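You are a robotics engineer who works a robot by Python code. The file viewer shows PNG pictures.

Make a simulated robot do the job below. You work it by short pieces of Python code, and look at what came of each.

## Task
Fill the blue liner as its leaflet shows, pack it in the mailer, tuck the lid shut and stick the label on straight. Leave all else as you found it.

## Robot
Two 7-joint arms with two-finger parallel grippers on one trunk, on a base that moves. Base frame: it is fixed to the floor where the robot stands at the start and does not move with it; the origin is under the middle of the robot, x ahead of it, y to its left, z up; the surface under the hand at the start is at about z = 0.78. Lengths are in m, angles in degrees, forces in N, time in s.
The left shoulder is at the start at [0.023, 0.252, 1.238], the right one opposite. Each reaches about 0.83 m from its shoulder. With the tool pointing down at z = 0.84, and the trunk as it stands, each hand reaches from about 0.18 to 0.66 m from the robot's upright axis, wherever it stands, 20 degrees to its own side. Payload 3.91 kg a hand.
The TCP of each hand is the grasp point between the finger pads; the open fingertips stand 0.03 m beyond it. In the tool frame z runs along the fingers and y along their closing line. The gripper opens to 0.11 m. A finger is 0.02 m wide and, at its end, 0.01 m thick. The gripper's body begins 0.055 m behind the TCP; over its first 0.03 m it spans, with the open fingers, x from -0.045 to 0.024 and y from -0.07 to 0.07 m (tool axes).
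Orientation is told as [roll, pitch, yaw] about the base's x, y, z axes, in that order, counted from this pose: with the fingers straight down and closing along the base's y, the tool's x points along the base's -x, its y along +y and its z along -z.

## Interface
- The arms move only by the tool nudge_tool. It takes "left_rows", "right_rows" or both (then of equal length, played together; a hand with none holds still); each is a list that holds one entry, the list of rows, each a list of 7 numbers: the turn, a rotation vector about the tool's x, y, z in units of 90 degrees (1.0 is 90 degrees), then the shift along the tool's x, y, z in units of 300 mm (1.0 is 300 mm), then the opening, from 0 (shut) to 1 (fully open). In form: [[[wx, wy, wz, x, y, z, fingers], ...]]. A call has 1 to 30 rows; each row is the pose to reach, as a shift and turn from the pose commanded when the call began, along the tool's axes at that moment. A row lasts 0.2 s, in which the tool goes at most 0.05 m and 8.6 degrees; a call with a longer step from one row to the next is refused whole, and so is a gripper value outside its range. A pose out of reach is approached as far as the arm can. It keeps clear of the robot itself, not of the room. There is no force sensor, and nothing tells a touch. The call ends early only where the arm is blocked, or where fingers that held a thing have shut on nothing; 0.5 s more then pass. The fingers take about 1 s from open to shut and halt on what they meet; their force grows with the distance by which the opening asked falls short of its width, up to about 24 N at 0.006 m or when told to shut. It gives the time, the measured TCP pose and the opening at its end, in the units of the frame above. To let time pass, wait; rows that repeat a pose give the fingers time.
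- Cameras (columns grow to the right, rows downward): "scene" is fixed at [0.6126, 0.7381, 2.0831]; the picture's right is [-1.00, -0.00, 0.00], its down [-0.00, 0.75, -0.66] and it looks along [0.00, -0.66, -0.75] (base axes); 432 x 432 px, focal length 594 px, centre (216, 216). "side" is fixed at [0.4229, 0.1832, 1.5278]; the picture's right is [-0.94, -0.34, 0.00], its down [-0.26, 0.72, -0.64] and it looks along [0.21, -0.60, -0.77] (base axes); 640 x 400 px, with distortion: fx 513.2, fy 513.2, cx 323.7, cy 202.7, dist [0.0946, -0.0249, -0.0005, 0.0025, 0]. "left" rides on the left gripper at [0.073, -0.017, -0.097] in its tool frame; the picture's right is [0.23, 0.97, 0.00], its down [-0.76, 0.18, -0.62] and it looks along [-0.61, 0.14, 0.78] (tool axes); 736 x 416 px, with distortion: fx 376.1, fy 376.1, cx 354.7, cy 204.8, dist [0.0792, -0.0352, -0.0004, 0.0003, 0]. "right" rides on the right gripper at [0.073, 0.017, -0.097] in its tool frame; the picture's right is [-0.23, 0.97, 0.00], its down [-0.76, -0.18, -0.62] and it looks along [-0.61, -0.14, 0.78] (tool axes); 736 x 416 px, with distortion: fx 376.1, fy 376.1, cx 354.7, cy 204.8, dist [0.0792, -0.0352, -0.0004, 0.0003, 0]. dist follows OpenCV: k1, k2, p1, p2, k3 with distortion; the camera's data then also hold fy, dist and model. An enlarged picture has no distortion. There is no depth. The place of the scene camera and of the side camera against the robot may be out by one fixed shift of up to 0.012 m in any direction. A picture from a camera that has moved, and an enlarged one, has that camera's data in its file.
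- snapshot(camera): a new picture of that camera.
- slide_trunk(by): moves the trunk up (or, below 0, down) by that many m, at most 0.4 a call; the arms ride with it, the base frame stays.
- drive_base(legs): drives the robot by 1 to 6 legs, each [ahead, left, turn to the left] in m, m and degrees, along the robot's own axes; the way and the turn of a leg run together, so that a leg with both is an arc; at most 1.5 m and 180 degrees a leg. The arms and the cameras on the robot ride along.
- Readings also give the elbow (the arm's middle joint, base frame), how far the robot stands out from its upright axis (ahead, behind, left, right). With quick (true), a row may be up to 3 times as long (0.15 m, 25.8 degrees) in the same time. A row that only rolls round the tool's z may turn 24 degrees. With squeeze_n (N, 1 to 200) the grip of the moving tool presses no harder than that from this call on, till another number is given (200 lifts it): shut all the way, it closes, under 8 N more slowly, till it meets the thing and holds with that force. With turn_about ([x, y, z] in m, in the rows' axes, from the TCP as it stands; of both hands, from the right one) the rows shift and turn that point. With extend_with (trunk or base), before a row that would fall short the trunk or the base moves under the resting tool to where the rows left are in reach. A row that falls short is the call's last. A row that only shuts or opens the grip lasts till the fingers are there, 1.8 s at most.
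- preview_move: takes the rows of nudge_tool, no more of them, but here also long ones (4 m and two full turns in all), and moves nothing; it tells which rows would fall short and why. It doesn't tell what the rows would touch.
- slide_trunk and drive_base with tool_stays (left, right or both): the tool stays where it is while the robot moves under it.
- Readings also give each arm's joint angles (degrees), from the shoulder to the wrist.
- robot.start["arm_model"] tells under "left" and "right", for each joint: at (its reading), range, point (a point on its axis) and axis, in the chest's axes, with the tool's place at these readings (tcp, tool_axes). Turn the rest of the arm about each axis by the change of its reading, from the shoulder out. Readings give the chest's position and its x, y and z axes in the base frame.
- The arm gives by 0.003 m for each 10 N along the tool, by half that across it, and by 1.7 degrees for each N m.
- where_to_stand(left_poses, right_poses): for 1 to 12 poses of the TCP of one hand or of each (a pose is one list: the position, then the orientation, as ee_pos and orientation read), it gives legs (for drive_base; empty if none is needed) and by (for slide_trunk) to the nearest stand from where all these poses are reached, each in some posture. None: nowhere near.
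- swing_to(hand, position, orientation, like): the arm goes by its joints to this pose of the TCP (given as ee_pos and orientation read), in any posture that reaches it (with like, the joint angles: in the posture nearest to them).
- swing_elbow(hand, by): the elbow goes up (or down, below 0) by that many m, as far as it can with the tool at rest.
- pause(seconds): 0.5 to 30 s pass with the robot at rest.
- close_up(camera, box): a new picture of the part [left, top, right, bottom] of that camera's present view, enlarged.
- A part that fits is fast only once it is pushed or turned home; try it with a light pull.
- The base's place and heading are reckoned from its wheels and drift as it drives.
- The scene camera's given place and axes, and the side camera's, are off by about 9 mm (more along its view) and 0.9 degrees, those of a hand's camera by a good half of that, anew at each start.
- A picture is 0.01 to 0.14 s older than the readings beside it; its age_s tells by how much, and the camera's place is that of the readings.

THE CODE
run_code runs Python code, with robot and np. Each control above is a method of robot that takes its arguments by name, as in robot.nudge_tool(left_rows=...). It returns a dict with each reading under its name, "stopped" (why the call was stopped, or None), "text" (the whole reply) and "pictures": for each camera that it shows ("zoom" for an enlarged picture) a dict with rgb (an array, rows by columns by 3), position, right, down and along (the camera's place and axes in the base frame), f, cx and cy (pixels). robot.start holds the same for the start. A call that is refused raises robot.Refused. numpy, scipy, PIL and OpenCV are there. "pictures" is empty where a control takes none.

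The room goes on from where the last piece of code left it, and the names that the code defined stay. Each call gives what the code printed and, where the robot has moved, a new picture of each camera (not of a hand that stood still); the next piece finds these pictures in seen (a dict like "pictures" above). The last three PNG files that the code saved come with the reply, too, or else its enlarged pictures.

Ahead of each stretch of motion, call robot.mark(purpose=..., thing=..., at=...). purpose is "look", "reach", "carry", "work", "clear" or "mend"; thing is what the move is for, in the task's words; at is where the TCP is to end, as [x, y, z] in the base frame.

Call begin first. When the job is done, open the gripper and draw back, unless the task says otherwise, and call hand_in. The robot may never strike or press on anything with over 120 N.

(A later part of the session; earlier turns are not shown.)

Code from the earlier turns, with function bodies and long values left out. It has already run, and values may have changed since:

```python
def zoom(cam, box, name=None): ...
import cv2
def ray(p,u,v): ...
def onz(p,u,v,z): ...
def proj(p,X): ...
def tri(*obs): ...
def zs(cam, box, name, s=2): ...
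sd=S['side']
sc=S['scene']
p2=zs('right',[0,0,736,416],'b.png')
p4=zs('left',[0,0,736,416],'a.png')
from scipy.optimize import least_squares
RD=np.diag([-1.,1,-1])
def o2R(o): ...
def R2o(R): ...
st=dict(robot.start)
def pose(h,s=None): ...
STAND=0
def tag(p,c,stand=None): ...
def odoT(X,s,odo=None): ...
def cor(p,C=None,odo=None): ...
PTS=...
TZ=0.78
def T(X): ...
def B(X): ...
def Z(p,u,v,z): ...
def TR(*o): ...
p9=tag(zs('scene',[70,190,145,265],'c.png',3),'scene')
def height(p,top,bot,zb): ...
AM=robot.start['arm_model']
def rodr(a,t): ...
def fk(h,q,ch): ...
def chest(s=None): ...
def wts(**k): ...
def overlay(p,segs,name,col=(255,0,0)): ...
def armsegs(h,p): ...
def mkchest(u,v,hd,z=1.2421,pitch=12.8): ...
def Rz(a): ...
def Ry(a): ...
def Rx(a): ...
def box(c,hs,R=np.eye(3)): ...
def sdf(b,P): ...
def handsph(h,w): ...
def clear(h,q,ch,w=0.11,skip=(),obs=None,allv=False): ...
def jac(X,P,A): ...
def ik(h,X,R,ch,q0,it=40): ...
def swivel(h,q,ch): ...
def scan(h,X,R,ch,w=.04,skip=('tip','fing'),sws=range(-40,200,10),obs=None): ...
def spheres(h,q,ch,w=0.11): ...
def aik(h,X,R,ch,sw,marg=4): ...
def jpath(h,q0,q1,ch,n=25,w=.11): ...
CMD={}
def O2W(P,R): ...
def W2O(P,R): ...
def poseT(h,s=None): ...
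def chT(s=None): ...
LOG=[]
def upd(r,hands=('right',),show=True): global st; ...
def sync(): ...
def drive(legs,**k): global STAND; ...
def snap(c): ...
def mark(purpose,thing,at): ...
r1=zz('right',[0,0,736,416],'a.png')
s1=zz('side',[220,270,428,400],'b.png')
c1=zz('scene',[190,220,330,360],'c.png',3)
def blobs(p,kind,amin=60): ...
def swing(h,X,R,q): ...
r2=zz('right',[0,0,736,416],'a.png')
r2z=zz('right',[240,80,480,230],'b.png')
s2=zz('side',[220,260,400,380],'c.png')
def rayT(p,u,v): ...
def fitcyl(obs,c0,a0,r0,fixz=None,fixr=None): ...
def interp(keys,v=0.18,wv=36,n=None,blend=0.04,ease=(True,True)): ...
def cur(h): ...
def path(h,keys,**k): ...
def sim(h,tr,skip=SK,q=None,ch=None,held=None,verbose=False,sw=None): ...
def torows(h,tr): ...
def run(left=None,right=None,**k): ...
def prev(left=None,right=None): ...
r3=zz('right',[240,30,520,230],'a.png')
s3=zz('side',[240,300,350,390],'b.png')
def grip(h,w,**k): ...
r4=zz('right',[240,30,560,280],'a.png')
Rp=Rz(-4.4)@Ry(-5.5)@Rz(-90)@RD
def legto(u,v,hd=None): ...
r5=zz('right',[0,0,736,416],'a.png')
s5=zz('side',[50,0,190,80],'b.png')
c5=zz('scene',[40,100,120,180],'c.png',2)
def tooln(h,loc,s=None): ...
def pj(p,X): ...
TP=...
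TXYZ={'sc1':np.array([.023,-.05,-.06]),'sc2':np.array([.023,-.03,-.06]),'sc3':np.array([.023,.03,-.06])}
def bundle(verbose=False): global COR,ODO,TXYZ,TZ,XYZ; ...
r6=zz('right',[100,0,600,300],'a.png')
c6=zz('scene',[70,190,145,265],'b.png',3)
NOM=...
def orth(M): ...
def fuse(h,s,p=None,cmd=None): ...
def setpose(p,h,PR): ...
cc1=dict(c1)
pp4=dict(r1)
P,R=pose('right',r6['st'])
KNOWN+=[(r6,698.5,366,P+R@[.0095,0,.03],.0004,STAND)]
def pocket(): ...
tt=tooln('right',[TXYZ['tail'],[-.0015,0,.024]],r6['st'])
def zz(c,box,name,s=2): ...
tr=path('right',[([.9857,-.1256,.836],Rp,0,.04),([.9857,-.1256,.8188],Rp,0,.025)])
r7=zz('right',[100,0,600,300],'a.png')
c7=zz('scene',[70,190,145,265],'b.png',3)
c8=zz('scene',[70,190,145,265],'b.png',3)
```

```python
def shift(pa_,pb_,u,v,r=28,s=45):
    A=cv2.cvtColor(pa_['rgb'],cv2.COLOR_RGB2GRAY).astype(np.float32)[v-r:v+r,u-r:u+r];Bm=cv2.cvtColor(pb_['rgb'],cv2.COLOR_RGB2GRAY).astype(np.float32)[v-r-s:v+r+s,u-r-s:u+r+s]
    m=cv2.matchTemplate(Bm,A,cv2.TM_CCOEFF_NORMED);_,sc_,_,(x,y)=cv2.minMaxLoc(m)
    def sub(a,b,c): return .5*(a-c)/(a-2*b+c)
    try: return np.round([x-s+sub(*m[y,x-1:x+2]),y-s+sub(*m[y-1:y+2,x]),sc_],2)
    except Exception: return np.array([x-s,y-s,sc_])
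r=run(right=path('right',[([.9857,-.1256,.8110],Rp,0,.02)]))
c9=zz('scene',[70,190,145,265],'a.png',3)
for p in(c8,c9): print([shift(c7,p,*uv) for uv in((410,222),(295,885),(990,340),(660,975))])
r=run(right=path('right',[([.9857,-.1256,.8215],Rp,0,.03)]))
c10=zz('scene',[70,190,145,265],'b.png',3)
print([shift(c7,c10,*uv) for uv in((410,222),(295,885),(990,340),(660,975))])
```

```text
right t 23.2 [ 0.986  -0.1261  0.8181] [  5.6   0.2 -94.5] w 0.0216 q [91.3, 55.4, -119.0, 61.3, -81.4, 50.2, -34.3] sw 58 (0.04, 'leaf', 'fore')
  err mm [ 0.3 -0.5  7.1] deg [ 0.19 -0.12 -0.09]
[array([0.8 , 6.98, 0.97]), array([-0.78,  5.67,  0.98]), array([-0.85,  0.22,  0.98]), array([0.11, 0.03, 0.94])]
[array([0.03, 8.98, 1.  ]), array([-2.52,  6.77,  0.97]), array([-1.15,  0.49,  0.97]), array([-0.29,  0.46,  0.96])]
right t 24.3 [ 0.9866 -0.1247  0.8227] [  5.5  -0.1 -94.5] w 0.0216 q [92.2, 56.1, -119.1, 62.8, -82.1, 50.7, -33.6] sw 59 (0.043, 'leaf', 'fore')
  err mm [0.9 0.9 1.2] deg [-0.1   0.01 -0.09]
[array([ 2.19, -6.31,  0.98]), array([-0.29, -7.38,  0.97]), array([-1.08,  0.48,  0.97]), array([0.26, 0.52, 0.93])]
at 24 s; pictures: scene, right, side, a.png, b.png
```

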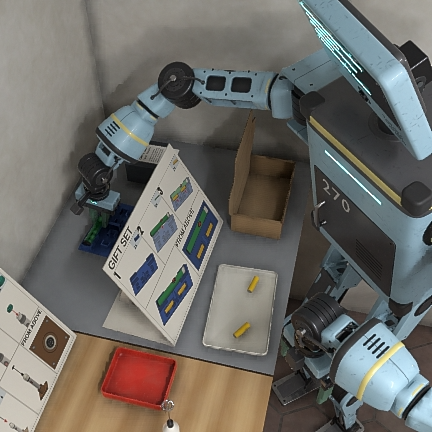

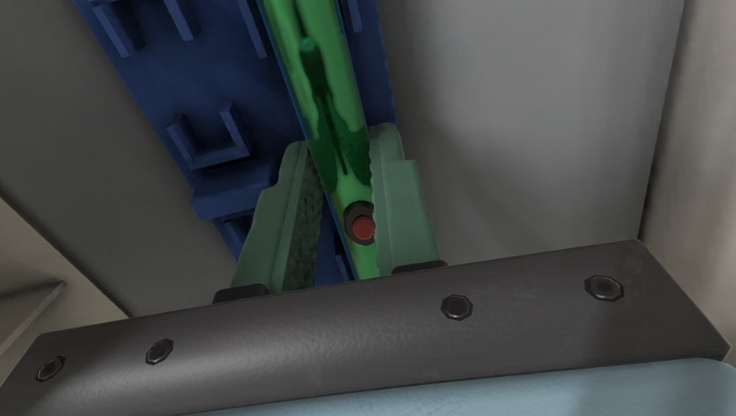

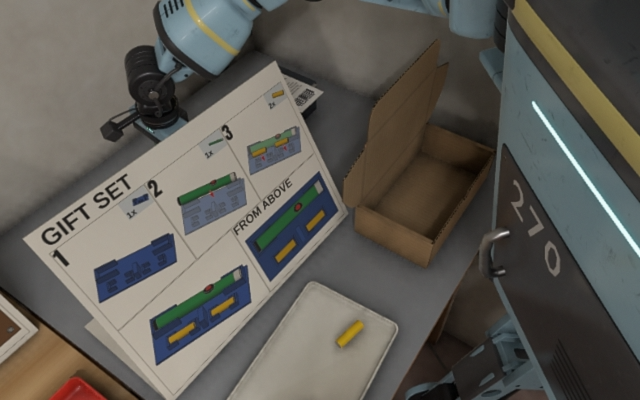

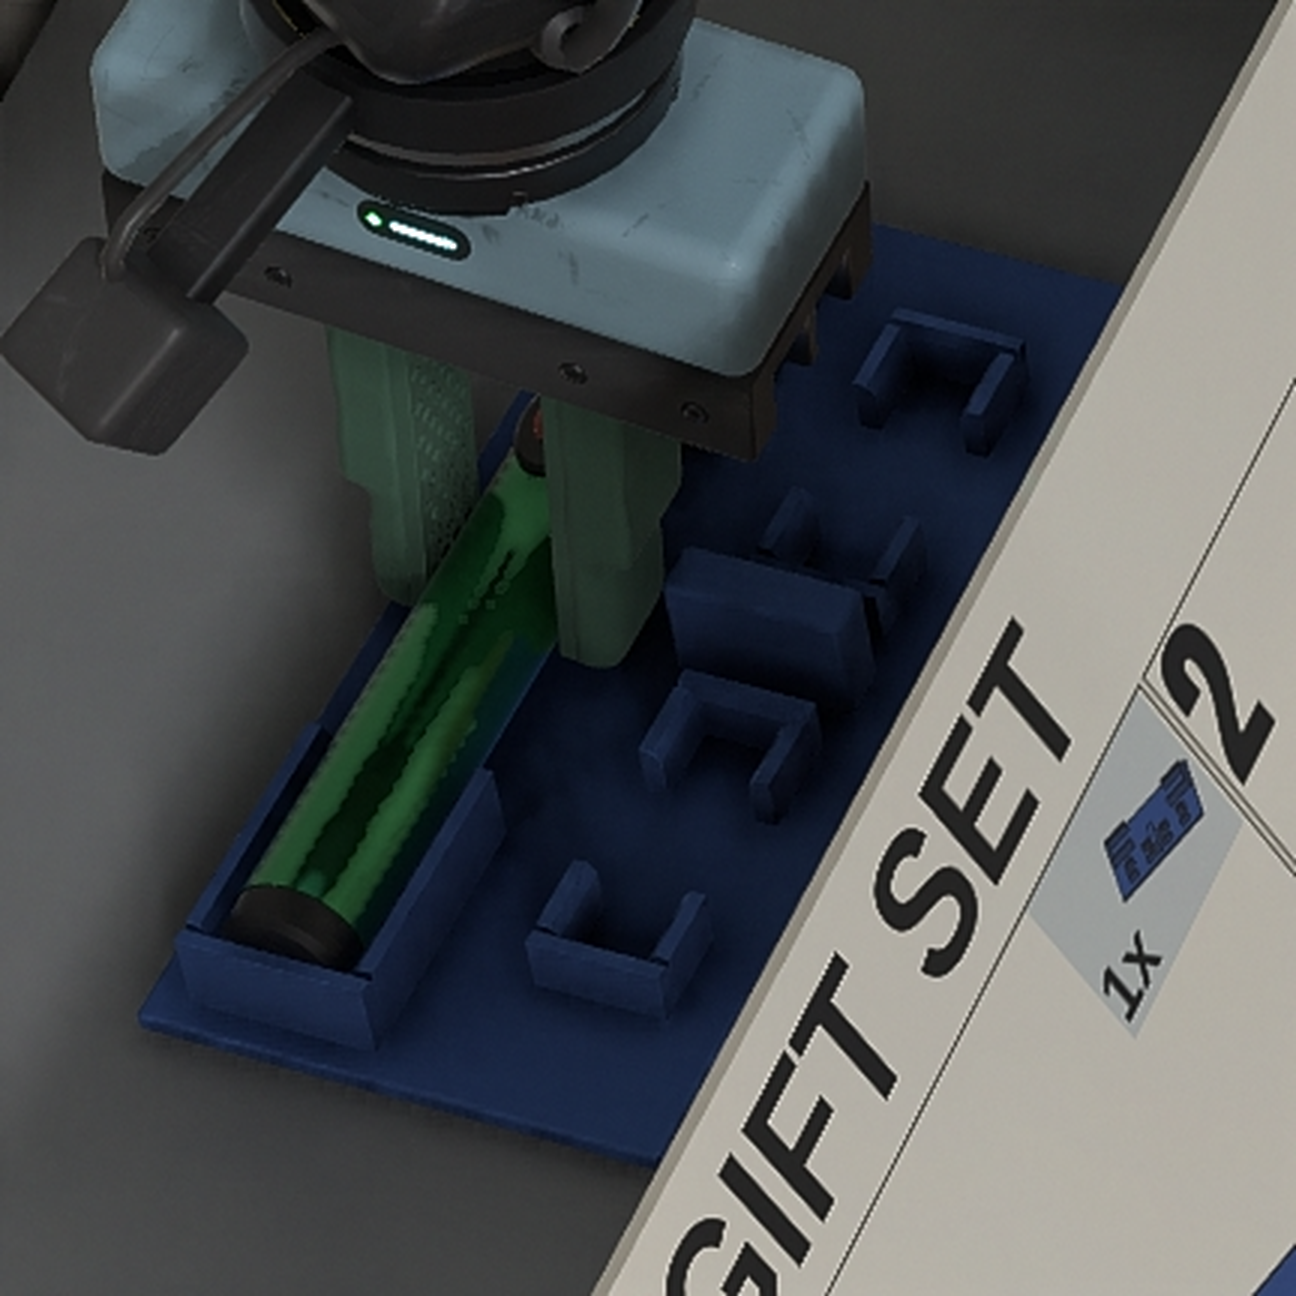

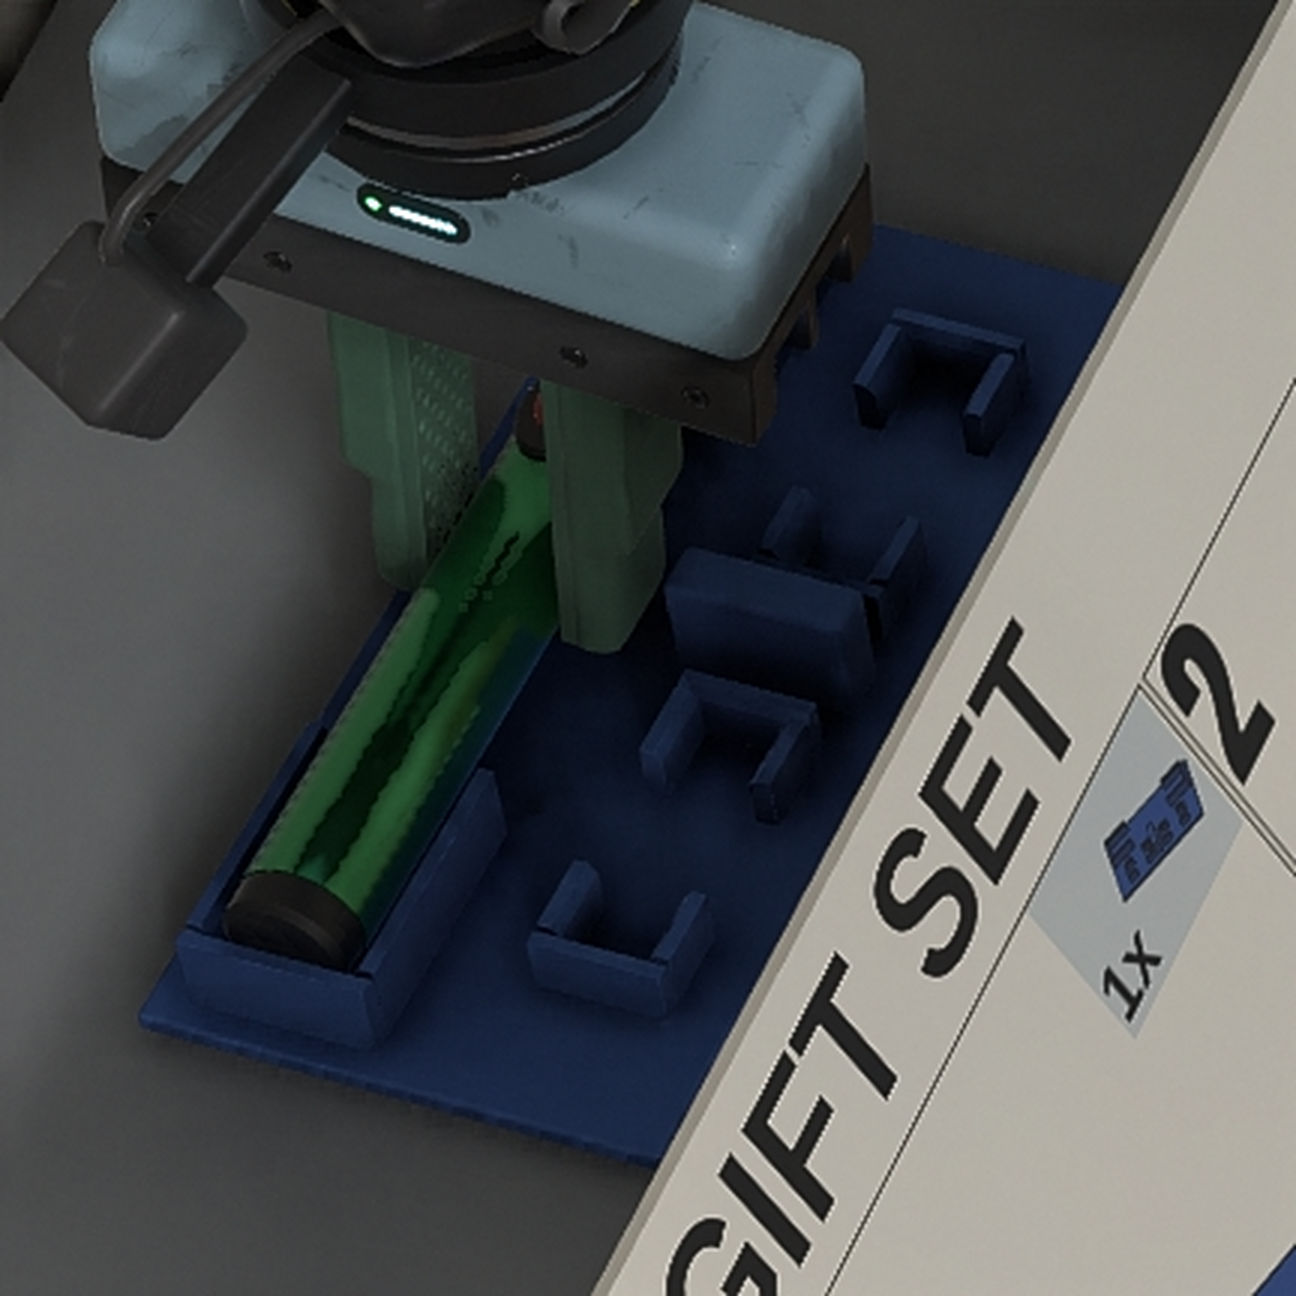

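```python
def cellfit(obs,c0,a0,z=None):
    """fit a 14.4 x 49 mm cylinder to yellow outlines"""
    th=np.linspace(0,2*np.pi,48,endpoint=False);ds=np.stack([np.cos(th),np.sin(th)],1)[::3];data=[]
    for p in obs:
        hsv=cv2.cvtColor(p['rgb'],cv2.COLOR_RGB2HSV).astype(int);m=((hsv[...,0]>=18)&(hsv[...,0]<=32)&(hsv[...,1]>140)&(hsv[...,2]>45)).astype(np.uint8)
        cs,_=cv2.findContours(cv2.morphologyEx(m,cv2.MORPH_CLOSE,np.ones((5,5),np.uint8)),cv2.RETR_EXTERNAL,cv2.CHAIN_APPROX_NONE)
        uv=pj(p,c0)[0];c=min([c for c in cs if cv2.contourArea(c)>300],key=lambda c:np.linalg.norm(c[:,0].mean(0)-uv))[:,0]+.5
        data.append((cor(p),(c@ds.T).max(0)+.5))
    def f(x):
        c=np.array([x[0],x[1],z or x[2]]);a=np.array([np.cos(x[3]),np.sin(x[3]),0]);n=np.array([-a[1],a[0],0])
        ring=x[4]*(np.outer(np.cos(th),n)+np.outer(np.sin(th),[0,0,1]));r=[]
        for q,sup in data:
            vis=ring@(T(q['position'])-c)>-1e-4*np.linalg.norm(T(q['position'])-c)*8
            X=np.vstack([c+a*x[5]+ring[vis],c-a*x[5]+ring[vis]])
            r+=list(((proj(q,B(X))@ds.T).max(0)-sup)/q['f']*((B(c)-q['position'])@q['along'])*1000)
        return np.array(r)
    s=least_squares(f,[*c0,np.radians(a0),.0072,.0243],x_scale=.01,loss='soft_l1',f_scale=.5);x=s.x
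    print('cell',x[:3],round(np.degrees(x[3]),2),x[4:],'rms',round(s.fun.std(),2));return np.array([x[0],x[1],z or x[2]]),np.degrees(x[3])
cB,aB=cellfit([s1,c1,r1,r2z,p2],[.522,-.026,.791],-102);cA,aA=cellfit([c1,r1,p4],[.5225,.115,.791],-122)
for p in(s1,c1,r1,r2z,p2): cellfit([p],[.522,-.026,.791],-102,z=.7912)
P0=np.array([.9857,-.1256,.8178])
tr=path('right',[(P0,Rp,0,.03)])+[(P0,Rp,.032)]
r=run(right=tr)
RB=Rz(aB)@RD
tr=path('right',[([.981,-.125,.87],Rp,.032,.12),([.95,-.12,1.04],Rz(-95)@RD,.032),([.87,-.1,1.125],Rz(-96)@RD,.032),([.75,-.07,1.115],Rz(-98)@RD,.032),([.57,-.035,.95],RB,.032),(cB+[0,0,.095],RB,.032),(cB+[0,0,.06],RB,.032,.1)],v=.2,blend=.06)
sim('right',tr,verbose=True);prev(right=tr)
```

```text
cell [ 0.5225 -0.0256  0.7907] -101.79 [0.0063 0.0235] rms 0.99
cell [0.5232 0.1158 0.7911] -121.98 [0.0064 0.0234] rms 0.53
cell [ 0.5221 -0.0257  0.8028] -101.78 [0.0066 0.0238] rms 0.1
cell [ 0.5222 -0.026   0.7675] -101.37 [0.0064 0.0227] rms 0.22
cell [ 0.5223 -0.0254  0.8314] -101.39 [0.0061 0.0238] rms 0.26
cell [ 0.5233 -0.0245  0.8304] -101.53 [0.0067 0.0234] rms 0.14
cell [ 0.5219 -0.0251  0.5598] -103.54 [0.0062 0.0211] rms 0.82
right t 25.4 [ 0.987  -0.1242  0.8185] [  5.5   0.  -94.5] w 0.0314 q [91.6, 55.7, -118.9, 62.1, -81.8, 50.4, -34.0] sw 59 (0.042, 'leaf', 'fore')
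  err mm [1.3 1.4 0.7] deg [ 0.   -0.   -0.09]
[ 0.9856 -0.1256  0.8192] [  92.   56. -119.   62.  -82.   50.  -34.] 58 (0.041, 'leaf', 'fore') 0
[ 0.9846 -0.1255  0.8302] [  93.   57. -119.   65.  -83.   51.  -33.] 59 (0.045, 'leaf', 'fore') 0
[ 0.9824 -0.1252  0.853 ] [  97.   59. -120.   68.  -85.   54.  -31.] 61 (0.052, 'leaf', 'fore') 0
[ 0.9787 -0.1246  0.881 ] [ 101.   62. -120.   72.  -86.   57.  -30.] 64 (0.064, 'leaf', 'fore') 0
[ 0.9722 -0.1236  0.9184] [ 106.   64. -119.   77.  -86.   63.  -29.] 68 (0.081, 'leaf', 'fore') 0
[ 0.9653 -0.1225  0.956 ] [ 111.   66. -118.   80.  -85.   69.  -28.] 71 (0.072, 'leaf', 'body') 0
[ 0.9581 -0.1213  0.9954] [ 115.   68. -117.   83.  -84.   75.  -27.] 75 (0.069, 'leaf', 'body') 0
[ 0.9483 -0.1194  1.0314] [ 120.   69. -116.   85.  -84.   80.  -26.] 78 (0.078, 'leaf', 'body') 0
[ 0.9274 -0.1143  1.0636] [ 124.   70. -115.   90.  -83.   85.  -22.] 82 (0.085, 'leaf', 'fing') 0
[ 0.9019 -0.108   1.0911] [ 127.   72. -113.   96.  -83.   89.  -17.] 84 (0.067, 'leaf', 'tip') 0
[ 0.873  -0.1007  1.115 ] [ 130.   72. -112.  102.  -81.   92.  -11.] 87 (0.056, 'leaf', 'tip') 0
[ 0.8397 -0.0924  1.1219] [ 131.   73. -111.  108.  -80.   93.   -5.] 87 (0.048, 'leaf', 'tip') 0
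[ 0.8011 -0.0828  1.1193] [ 132.   72. -111.  115.  -80.   92.    3.] 87 (0.046, 'leaf', 'tip') 0
[ 0.7632 -0.0735  1.1135] [ 131.   71. -111.  122.  -79.   91.   11.] 86 (0.045, 'leaf', 'tip') 0
[ 0.7317 -0.0665  1.0971] [ 130.   70. -112.  128.  -80.   88.   19.] 84 (0.058, 'leaf', 'tip') 0
[ 0.702  -0.0607  1.071 ] [ 127.   68. -113.  132.  -84.   84.   26.] 82 (0.07, 'leaf', 'tip') 0
[ 0.6742 -0.0553  1.0455] [ 124.   65. -115.  136.  -88.   80.   33.] 80 (0.082, 'leaf', 'tip') 0
[ 0.6449 -0.0496  1.0186] [ 120.   61. -117.  139.  -93.   76.   42.] 77 (0.093, 'leaf', 'tip') 0
[ 0.617  -0.0441  0.9931] [ 116.   56. -119.  141.  -99.   73.   51.] 76 (0.097, 'flaps', 'tip') 0
[ 0.5879 -0.0385  0.966 ] [ 112.   49. -120.  142. -105.   71.   60.] 75 (0.1, 'flaps', 'fing') 0
[ 0.5623 -0.0335  0.9384] [ 106.   43. -121.  142. -112.   71.   68.] 75 (0.094, 'flaps', 'body') 0
[ 0.5388 -0.0288  0.9072] [ 101.   38. -123.  140. -118.   70.   74.] 76 (0.092, 'flaps', 'body') 0
[ 0.5251 -0.0261  0.8812] [  96.   34. -124.  138. -123.   70.   77.] 77 (0.074, 'leaf', 'elb') 0
[ 0.5225 -0.0256  0.8611] [  94.   33. -125.  135. -126.   69.   78.] 77 (0.062, 'leaf', 'elb') 0
[ 0.5225 -0.0256  0.8519] [  93.   33. -126.  134. -127.   69.   78.] 77 (0.057, 'leaf', 'elb') 0
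[ 0.5225 -0.0256  0.8507] [  92.   33. -126.  134. -127.   68.   78.] 77 (0.056, 'leaf', 'elb') 0
right rows 26 min (0.041, 'leaf', 'fore') at 0 sw [58, 64, 75, 84, 87, 82, 76, 76, 77] 77 q [  92.   33. -126.  134. -127.   68.   78.] err 0
every row is in reach
at 25 s; pictures: scene, right, side
```

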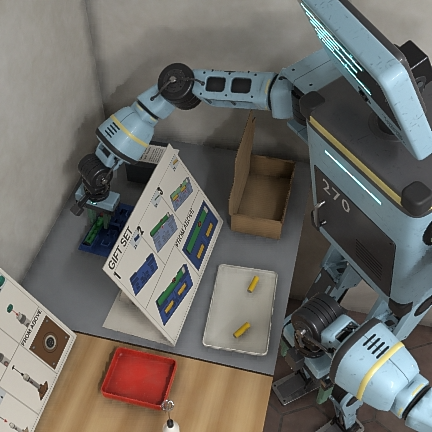

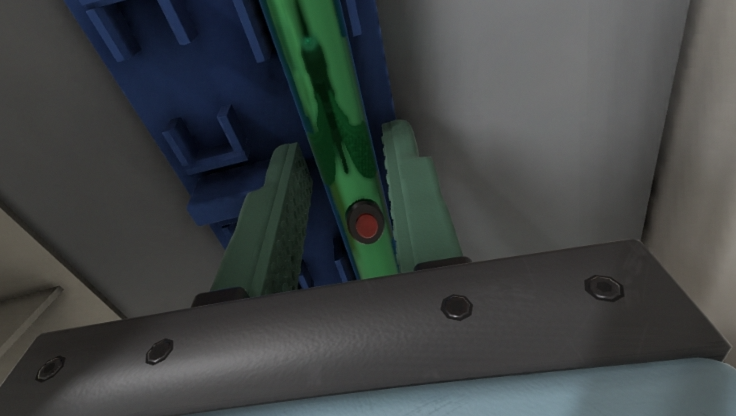

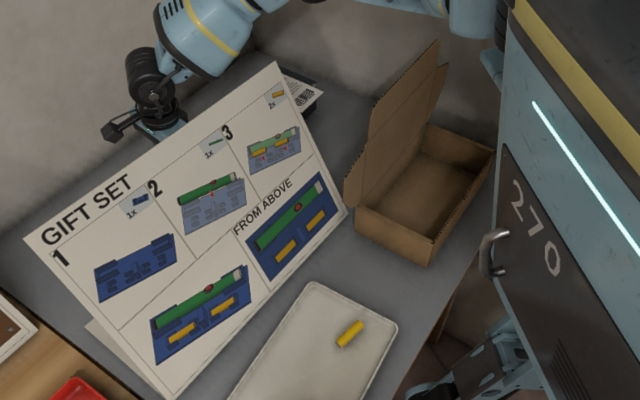

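```python
print('chest handle',T(TR((sd,483,250),(sc,317,210))[0]))
tr=path('right',[([.981,-.125,.87],Rp,.032,.12),([.95,-.11,1.04],Rz(-95)@RD,.032),([.87,-.08,1.12],Rz(-96)@RD,.032),([.75,-.03,1.11],Rz(-98)@RD,.032),([.59,0.0,.96],RB,.032),(cB+[0,0,.085],RB,.032),(cB+[0,0,.055],RB,.032,.1)],v=.2,blend=.06)
sim('right',tr);prev(right=tr)
mark('reach','cell',cB+[0,0,.0255])
r=run(right=tr)
r9=zz('right',[100,0,600,300],'a.png')
s9=zz('side',[270,270,420,370],'b.png')
c11=zz('scene',[205,225,305,325],'c.png')
cellfit([r9],cB,aB,z=.7912)
```

```text
chest handle [ 0.396  -0.0465  1.0924]
right rows 26 min (0.041, 'leaf', 'fore') at 0 sw [58, 64, 75, 83, 84, 79, 74, 74, 76] 76 q [  93.   32. -127.  133. -127.   67.   78.] err 0
every row is in reach
right t 30.9 [ 0.5222 -0.0242  0.8452] [   0.1   -0.1 -101.8] w 0.0314 q [92.6, 32.0, -126.8, 133.1, -127.4, 67.5, 78.0] sw 76 (0.058, 'leaf', 'elb')
  err mm [-0.3  1.4 -0.5] deg [-0.12 -0.08  0.  ]
cell [ 0.5237 -0.0244  0.7792] -101.59 [0.0067 0.0234] rms 0.08
at 31 s; pictures: scene, right, side, a.png, b.png, c.png
```

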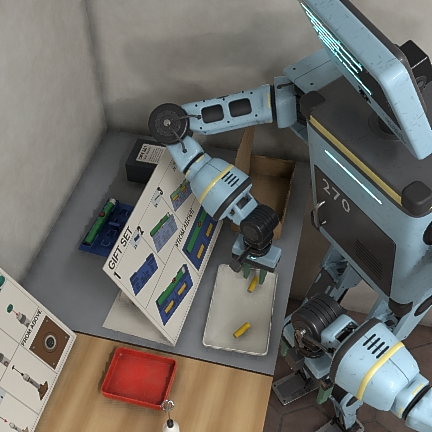

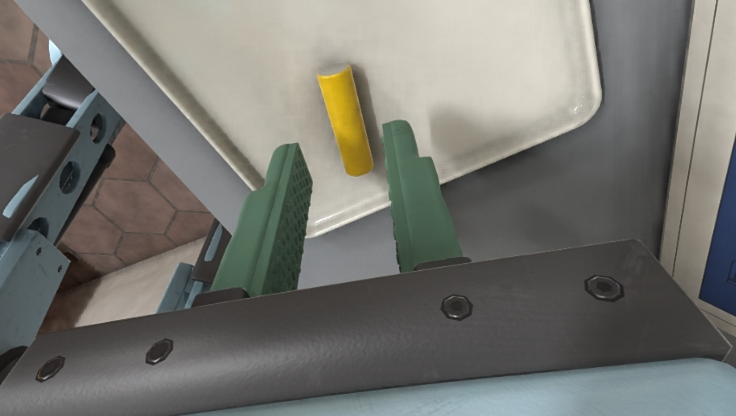

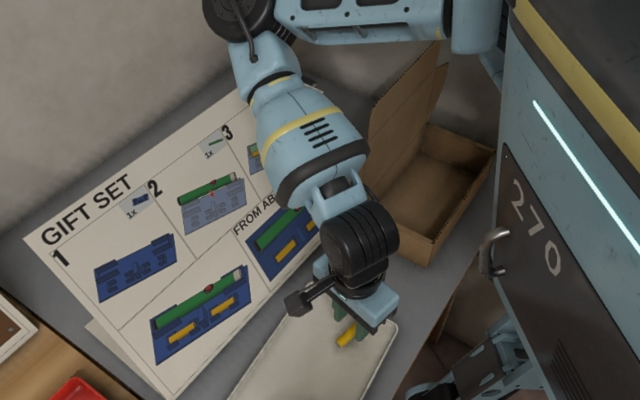

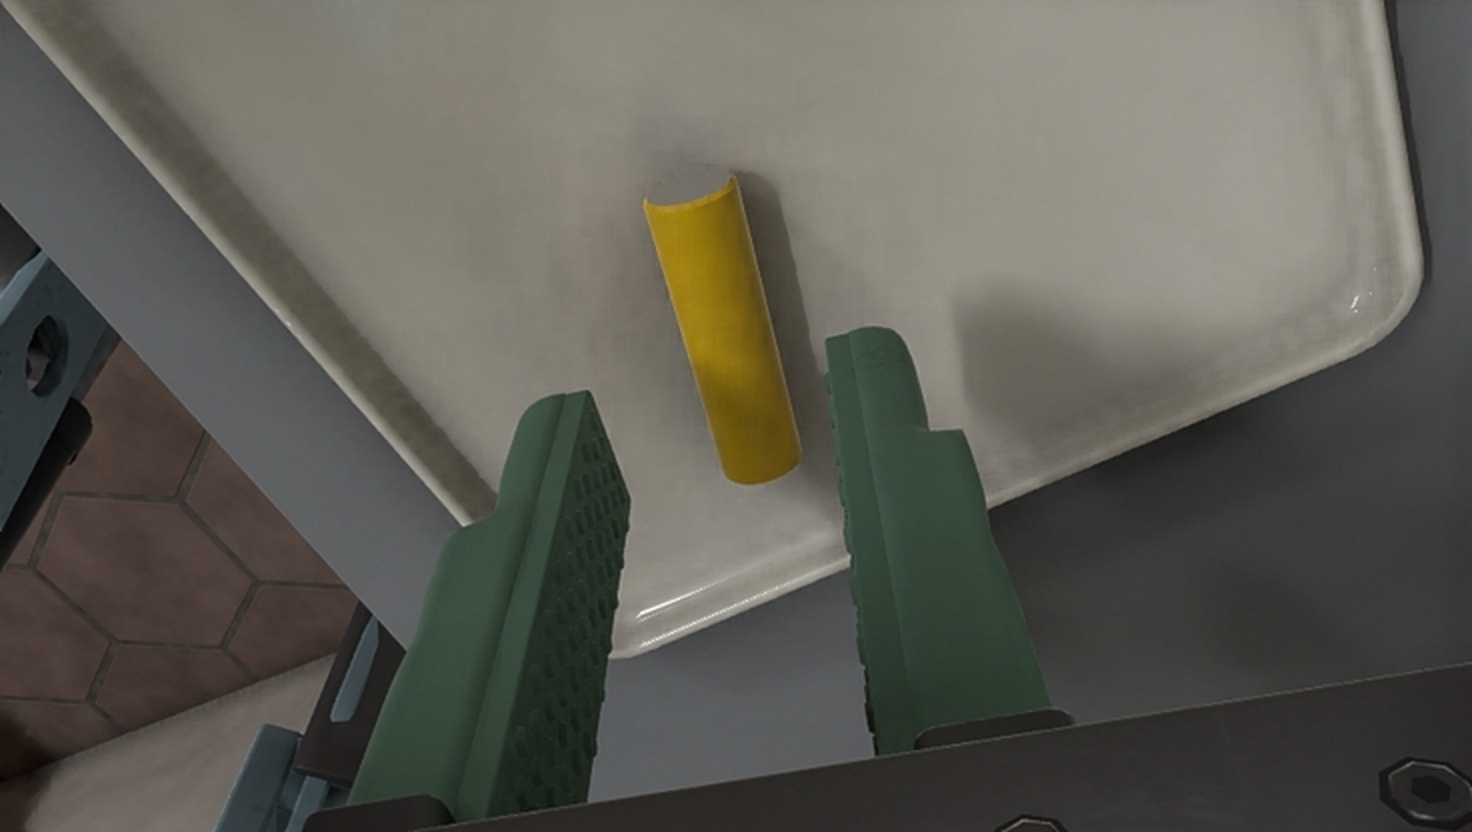

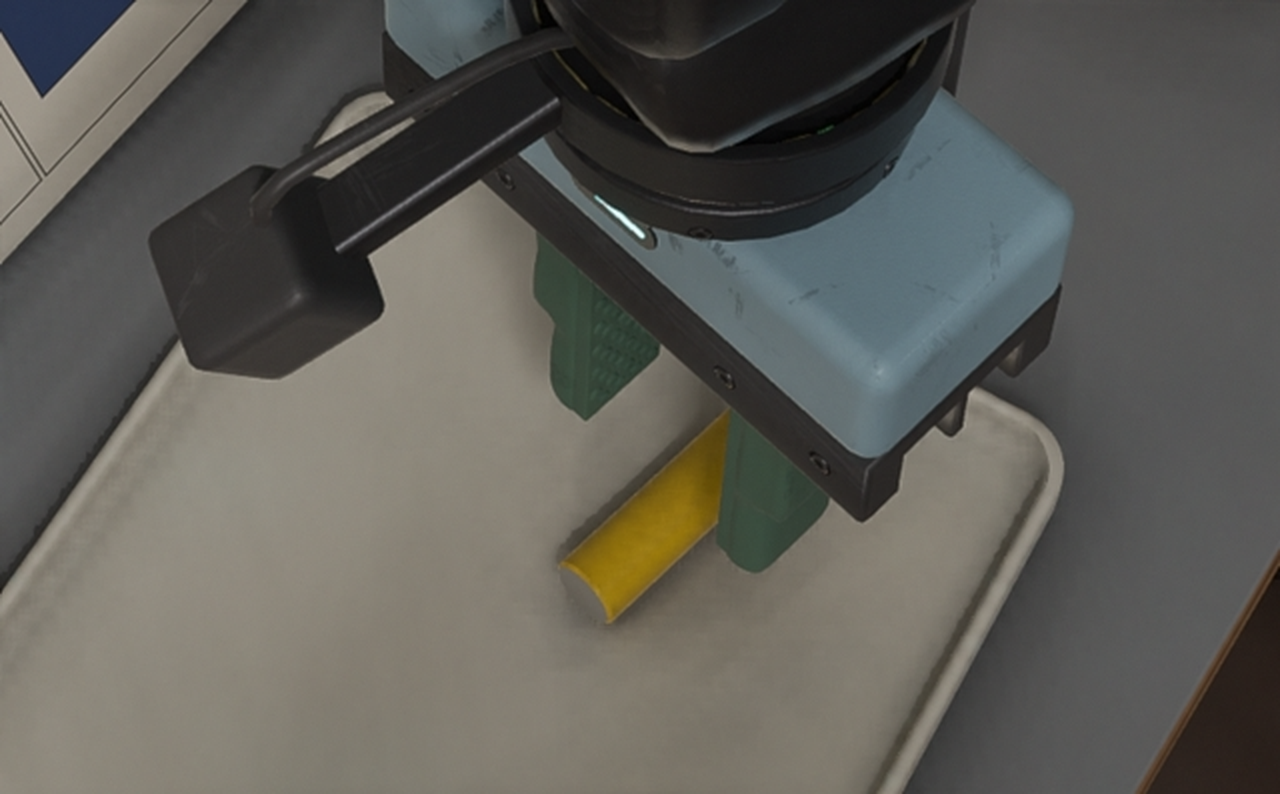

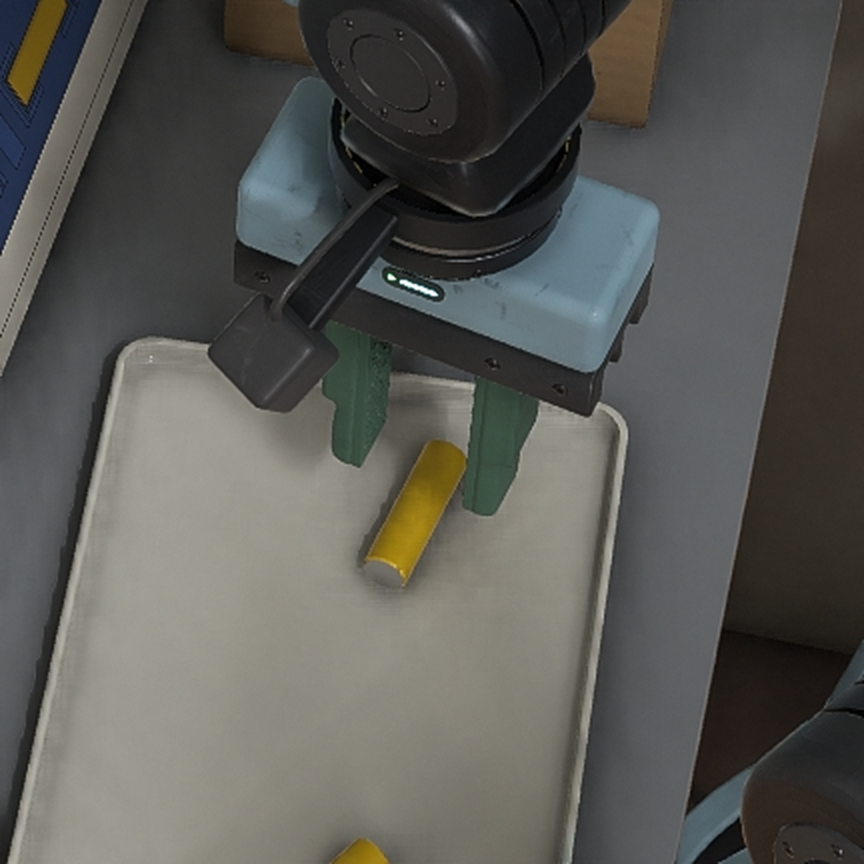

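```python
Pg=np.array([.5230,-.0254,.8162]);RB=Rz(-101.6)@RD
tr=path('right',[(Pg,RB,.026,.06)])+[(Pg,RB,0)]
r=run(right=tr)
r10=zz('right',[230,60,470,260],'a.png')
def cellpockets(p,d=(0,0)):
    zc=TZ+.0128
    a=[T(Z(p,u+d[0],v+d[1],zc)) for u,v in((592,862),(690,888),(659,750),(751,779),(556,927),(654,953),(697,686),(795,712))]
    b=[T(Z(p,u+d[0],v+d[1],zc)) for u,v in((812,488),(908,513),(872,388),(965,411),(777,551),(872,576),(910,323),(1003,347))]
    return np.mean(a,0),np.mean(b,0)
print([shift(p9,c10,*uv) for uv in((990,340),(660,975),(370,990),(770,780))])
print(cellpockets(p9),cellpockets(p9,(-2.5,3)))
def cylseg(c,a,r,hl,n=24):
    a=np.array(a,float);e=np.cross(a,[0.3,0.2,1]);e/=np.linalg.norm(e);f=np.cross(a,e);th=np.linspace(0,2*np.pi,n+1)
    return [np.array(c)+s*hl*a+r*(np.outer(np.cos(th),e)+np.outer(np.sin(th),f)) for s in(-1,1)]
def ov(p,segs,name): overlay(p,[B(np.array(s)) for s in segs],name)
ov(r10,[tooln('right',s,r10['st']) for s in cylseg([.0007,0,.0255],[1,0,0],.0068,.0235)],'a.png')
```

```text
right t 32.7 [ 0.5242 -0.0242  0.8159] [   0.1    0.  -101.8] w 0.0129 q [88.8, 31.4, -127.8, 128.9, -130.8, 65.8, 77.2] sw 77 (0.042, 'leaf', 'elb')
  err mm [ 1.2  1.2 -0.3] deg [-0.02 -0.1  -0.19]
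[array([-2.53,  2.64,  0.93]), array([-0.56,  3.56,  0.9 ]), array([0.12, 4.67, 0.88]), array([-1.2 ,  2.75,  0.93])]
(array([ 0.945 , -0.0819,  0.793 ]), array([ 0.9383, -0.1657,  0.793 ])) (array([ 0.9452, -0.0813,  0.793 ]), array([ 0.9385, -0.1649,  0.793 ]))
at 33 s; pictures: scene, right, side, a.png
```

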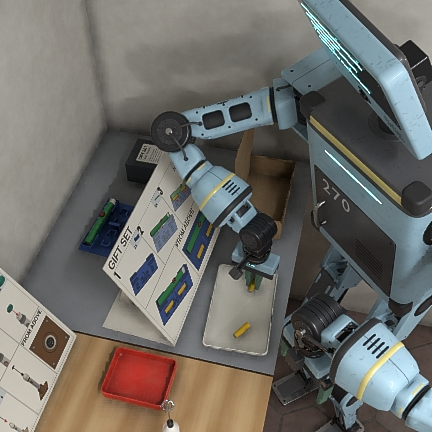

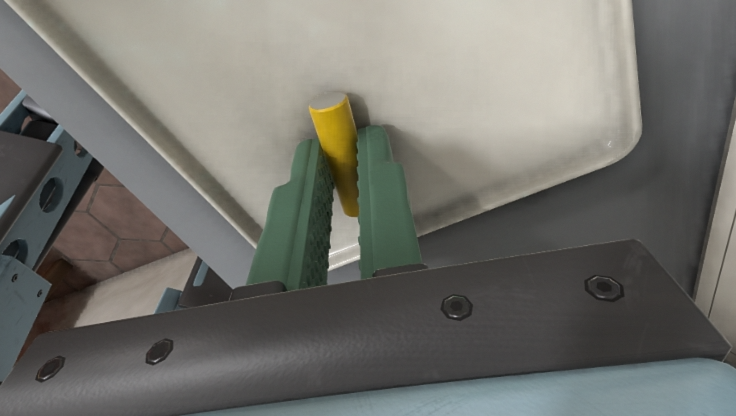

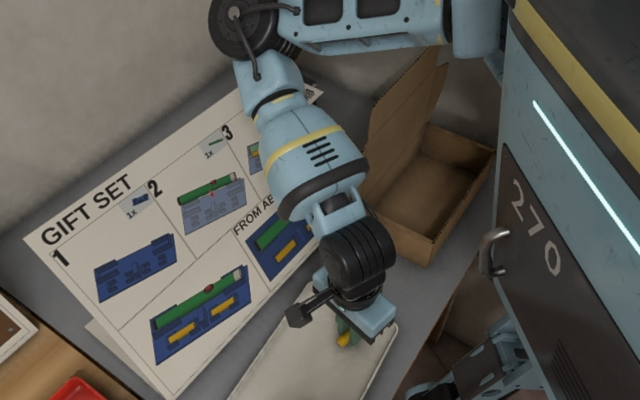

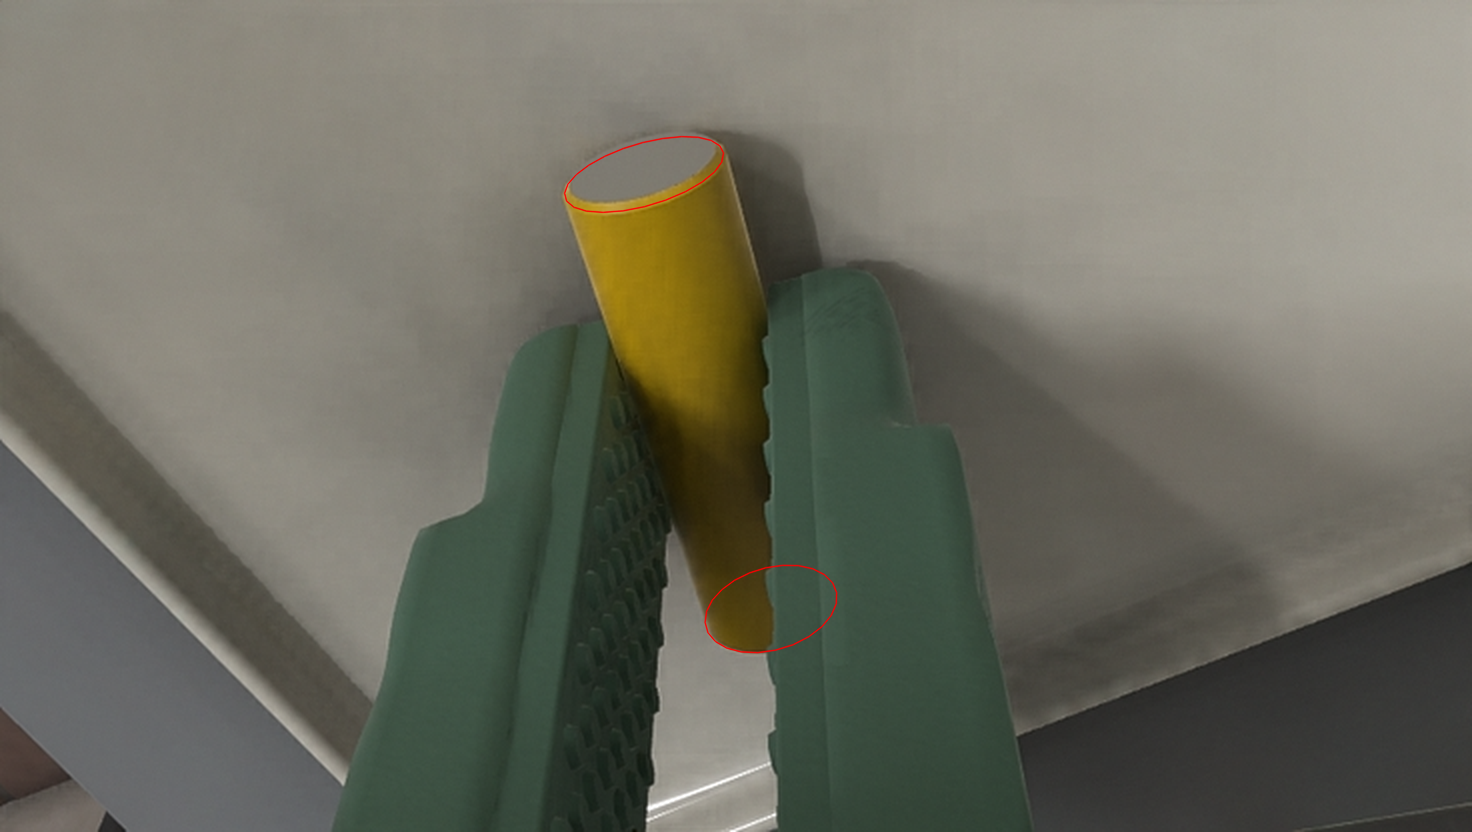

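```python
Rc=Rz(-94.35)@RD;K2=np.array([.9385,-.165,.8153])
tr=path('right',[(Pg+[0,0,.05],RB,0,.12),([.59,0.0,.96],RB,0),([.75,-.04,1.11],Rz(-98)@RD,0),([.87,-.11,1.12],Rz(-96)@RD,0),([.94,-.155,1.03],Rc,0),(K2+[0,0,.06],Rc,0),(K2+[0,0,.016],Rc,0,.1)],v=.2,blend=.06)
HC=np.array([[x,0,.0255,.007] for x in(-.02,0,.02)])
sim('right',tr+[(K2,Rc,0)],held=HC);prev(right=tr)
mark('carry','cell',K2)
r=run(right=tr)
r11=zz('right',[180,20,520,280],'a.png')
c12=zz('scene',[70,190,145,265],'b.png',3)
def pocketsegs(c,z,hw=.0086,hl=.0266): return [np.array([[a*hw,b*hl,0] for a,b in((1,1),(1,-1),(-1,-1),(-1,1),(1,1))])@Rz(-4.4).T+[c[0],c[1],z]]
for p,n in((r11,'a.png'),(c12,'b.png')): ov(p,[tooln('right',s,p['st']) for s in cylseg([.0007,0,.0255],[1,0,0],.0068,.0235)]+pocketsegs(K2,.793)+pocketsegs([.9452,-.0813],.793),n)
```

```text
right rows 28 min (0.026, 'leaf', 'fore') at 27 sw [77, 76, 73, 76, 82, 86, 80, 68, 58, 55] 55 q [  96.   63. -127.   74.  -80.   49.  -33.] err 0
every row is in reach
right t 38.4 [ 0.9381 -0.1642  0.8314] [  0.    0.1 -94.6] w 0.0129 q [96.4, 65.5, -122.4, 76.4, -82.6, 52.3, -31.8] sw 59 (0.031, 'leaf', 'fore')
  err mm [-0.4  0.8  0.1] deg [ 0.1  -0.01 -0.24]
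at 38 s; pictures: scene, right, side, a.png, b.png
```

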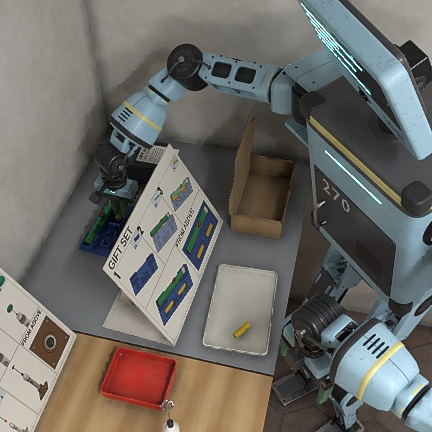

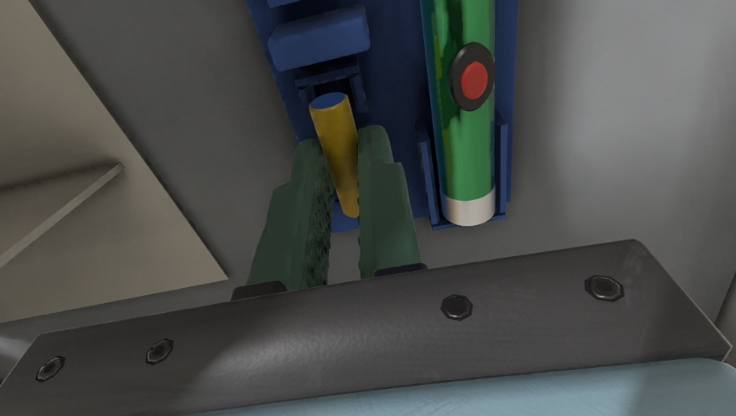

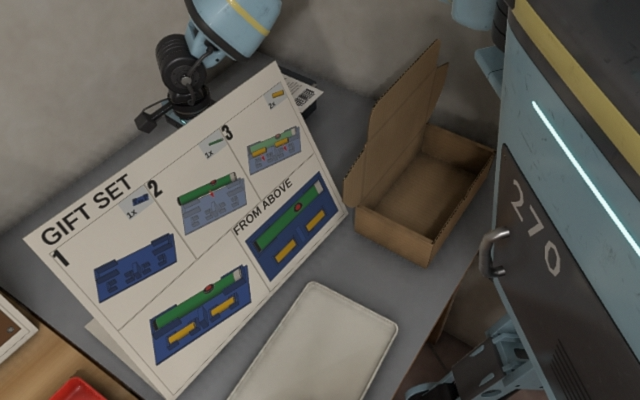

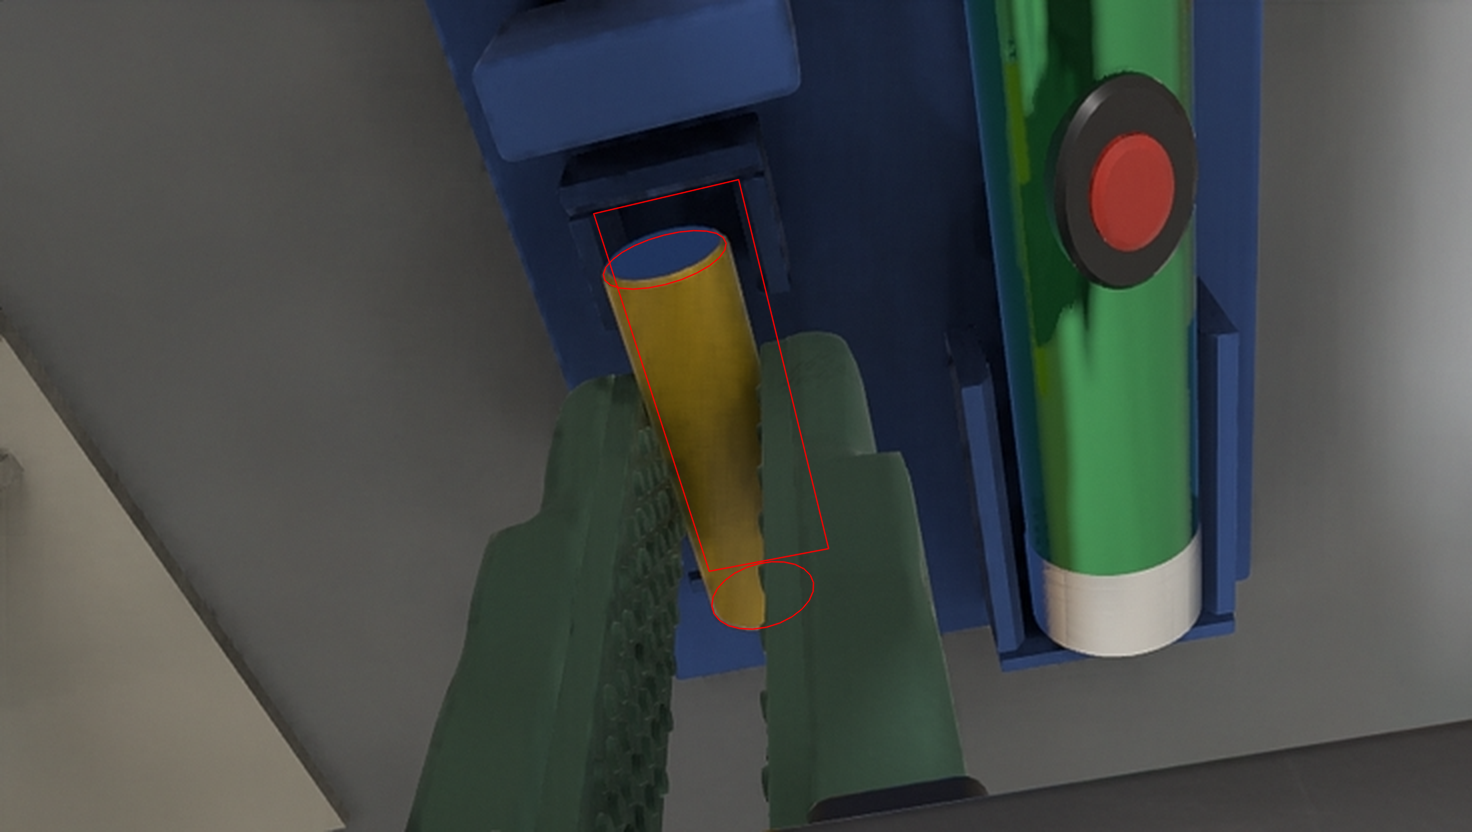

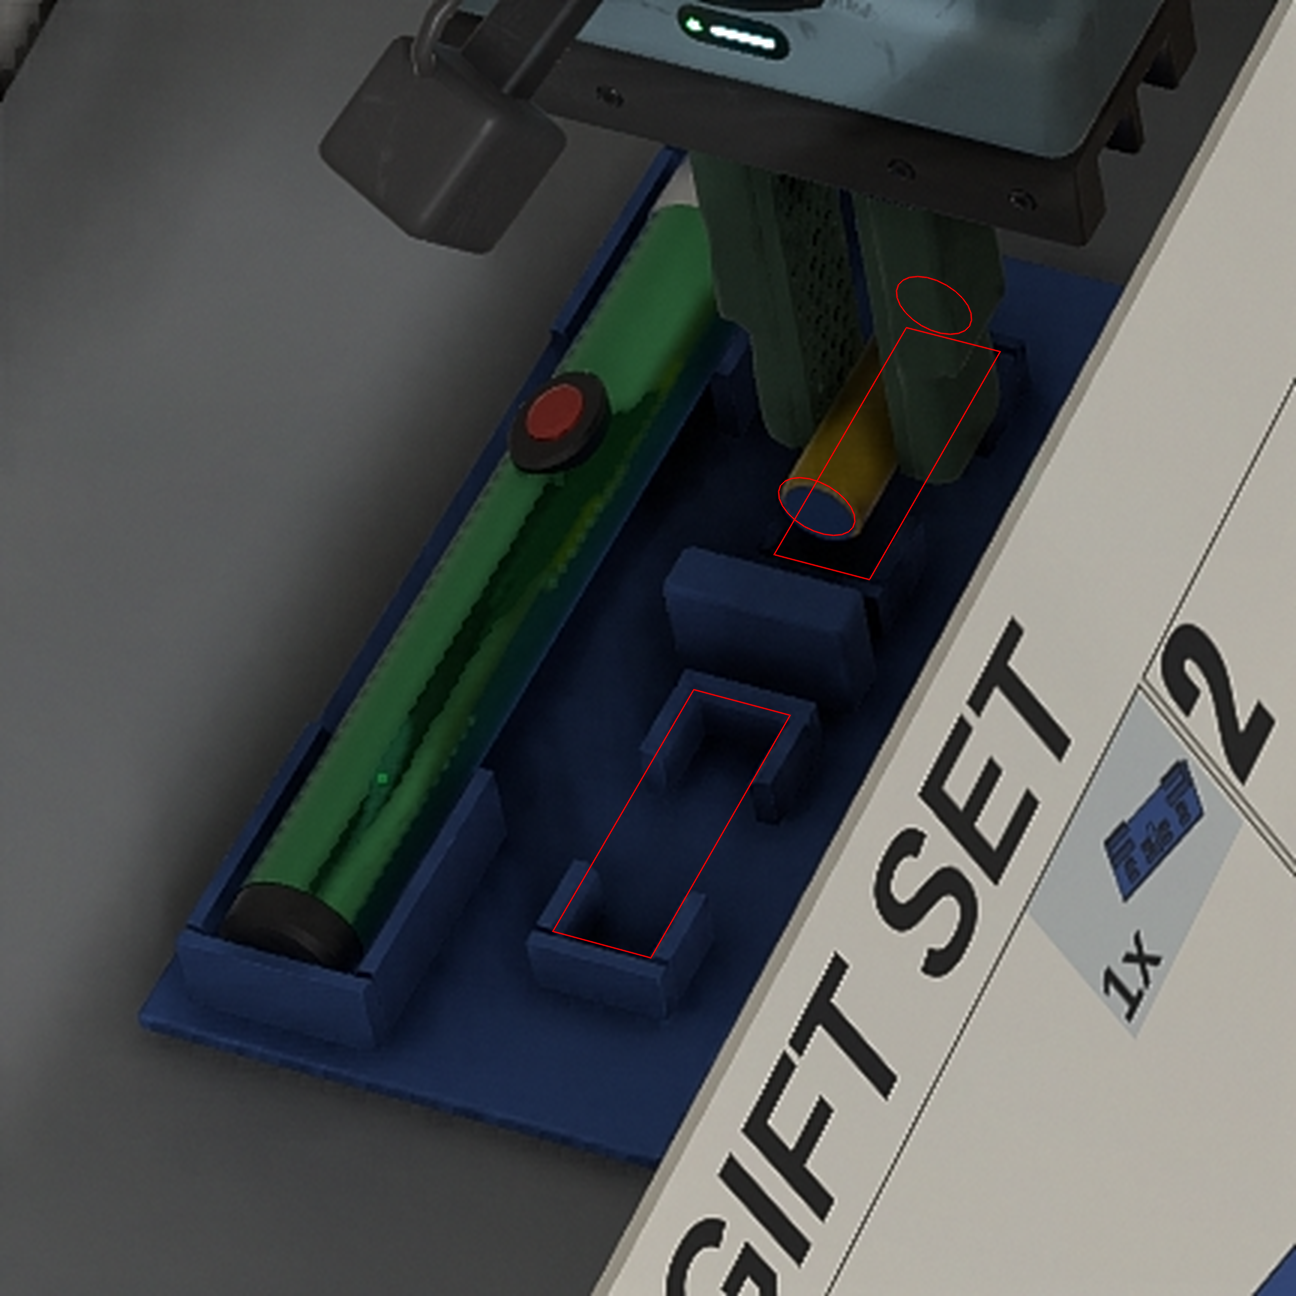

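```python
r=run(right=path('right',[(K2+[0,-.0002,-.0012],Rc,0,.03)]))
r12=zz('right',[180,20,520,280],'a.png')
c13=zz('scene',[70,190,145,265],'b.png',3)
print(poseT('right',r12['st'])[0],[shift(c12,c13,*uv) for uv in((660,975),(370,990))],shift(r11,r12,665,258))
```

```text
right t 39.6 [ 0.9385 -0.1656  0.8152] [  0.    0.  -94.6] w 0.0129 q [93.9, 64.0, -122.1, 74.1, -81.7, 50.6, -32.6] sw 58 (0.025, 'leaf', 'fore')
  err mm [-0.  -0.4  1.1] deg [ 0.    0.   -0.24]
[ 0.9387 -0.1646  0.8153] [array([ 0.15, -0.3 ,  0.93]), array([ 0.37, -0.13,  0.97])] [0.32 0.29 0.88]
at 40 s; pictures: scene, right, side, a.png, b.png
```

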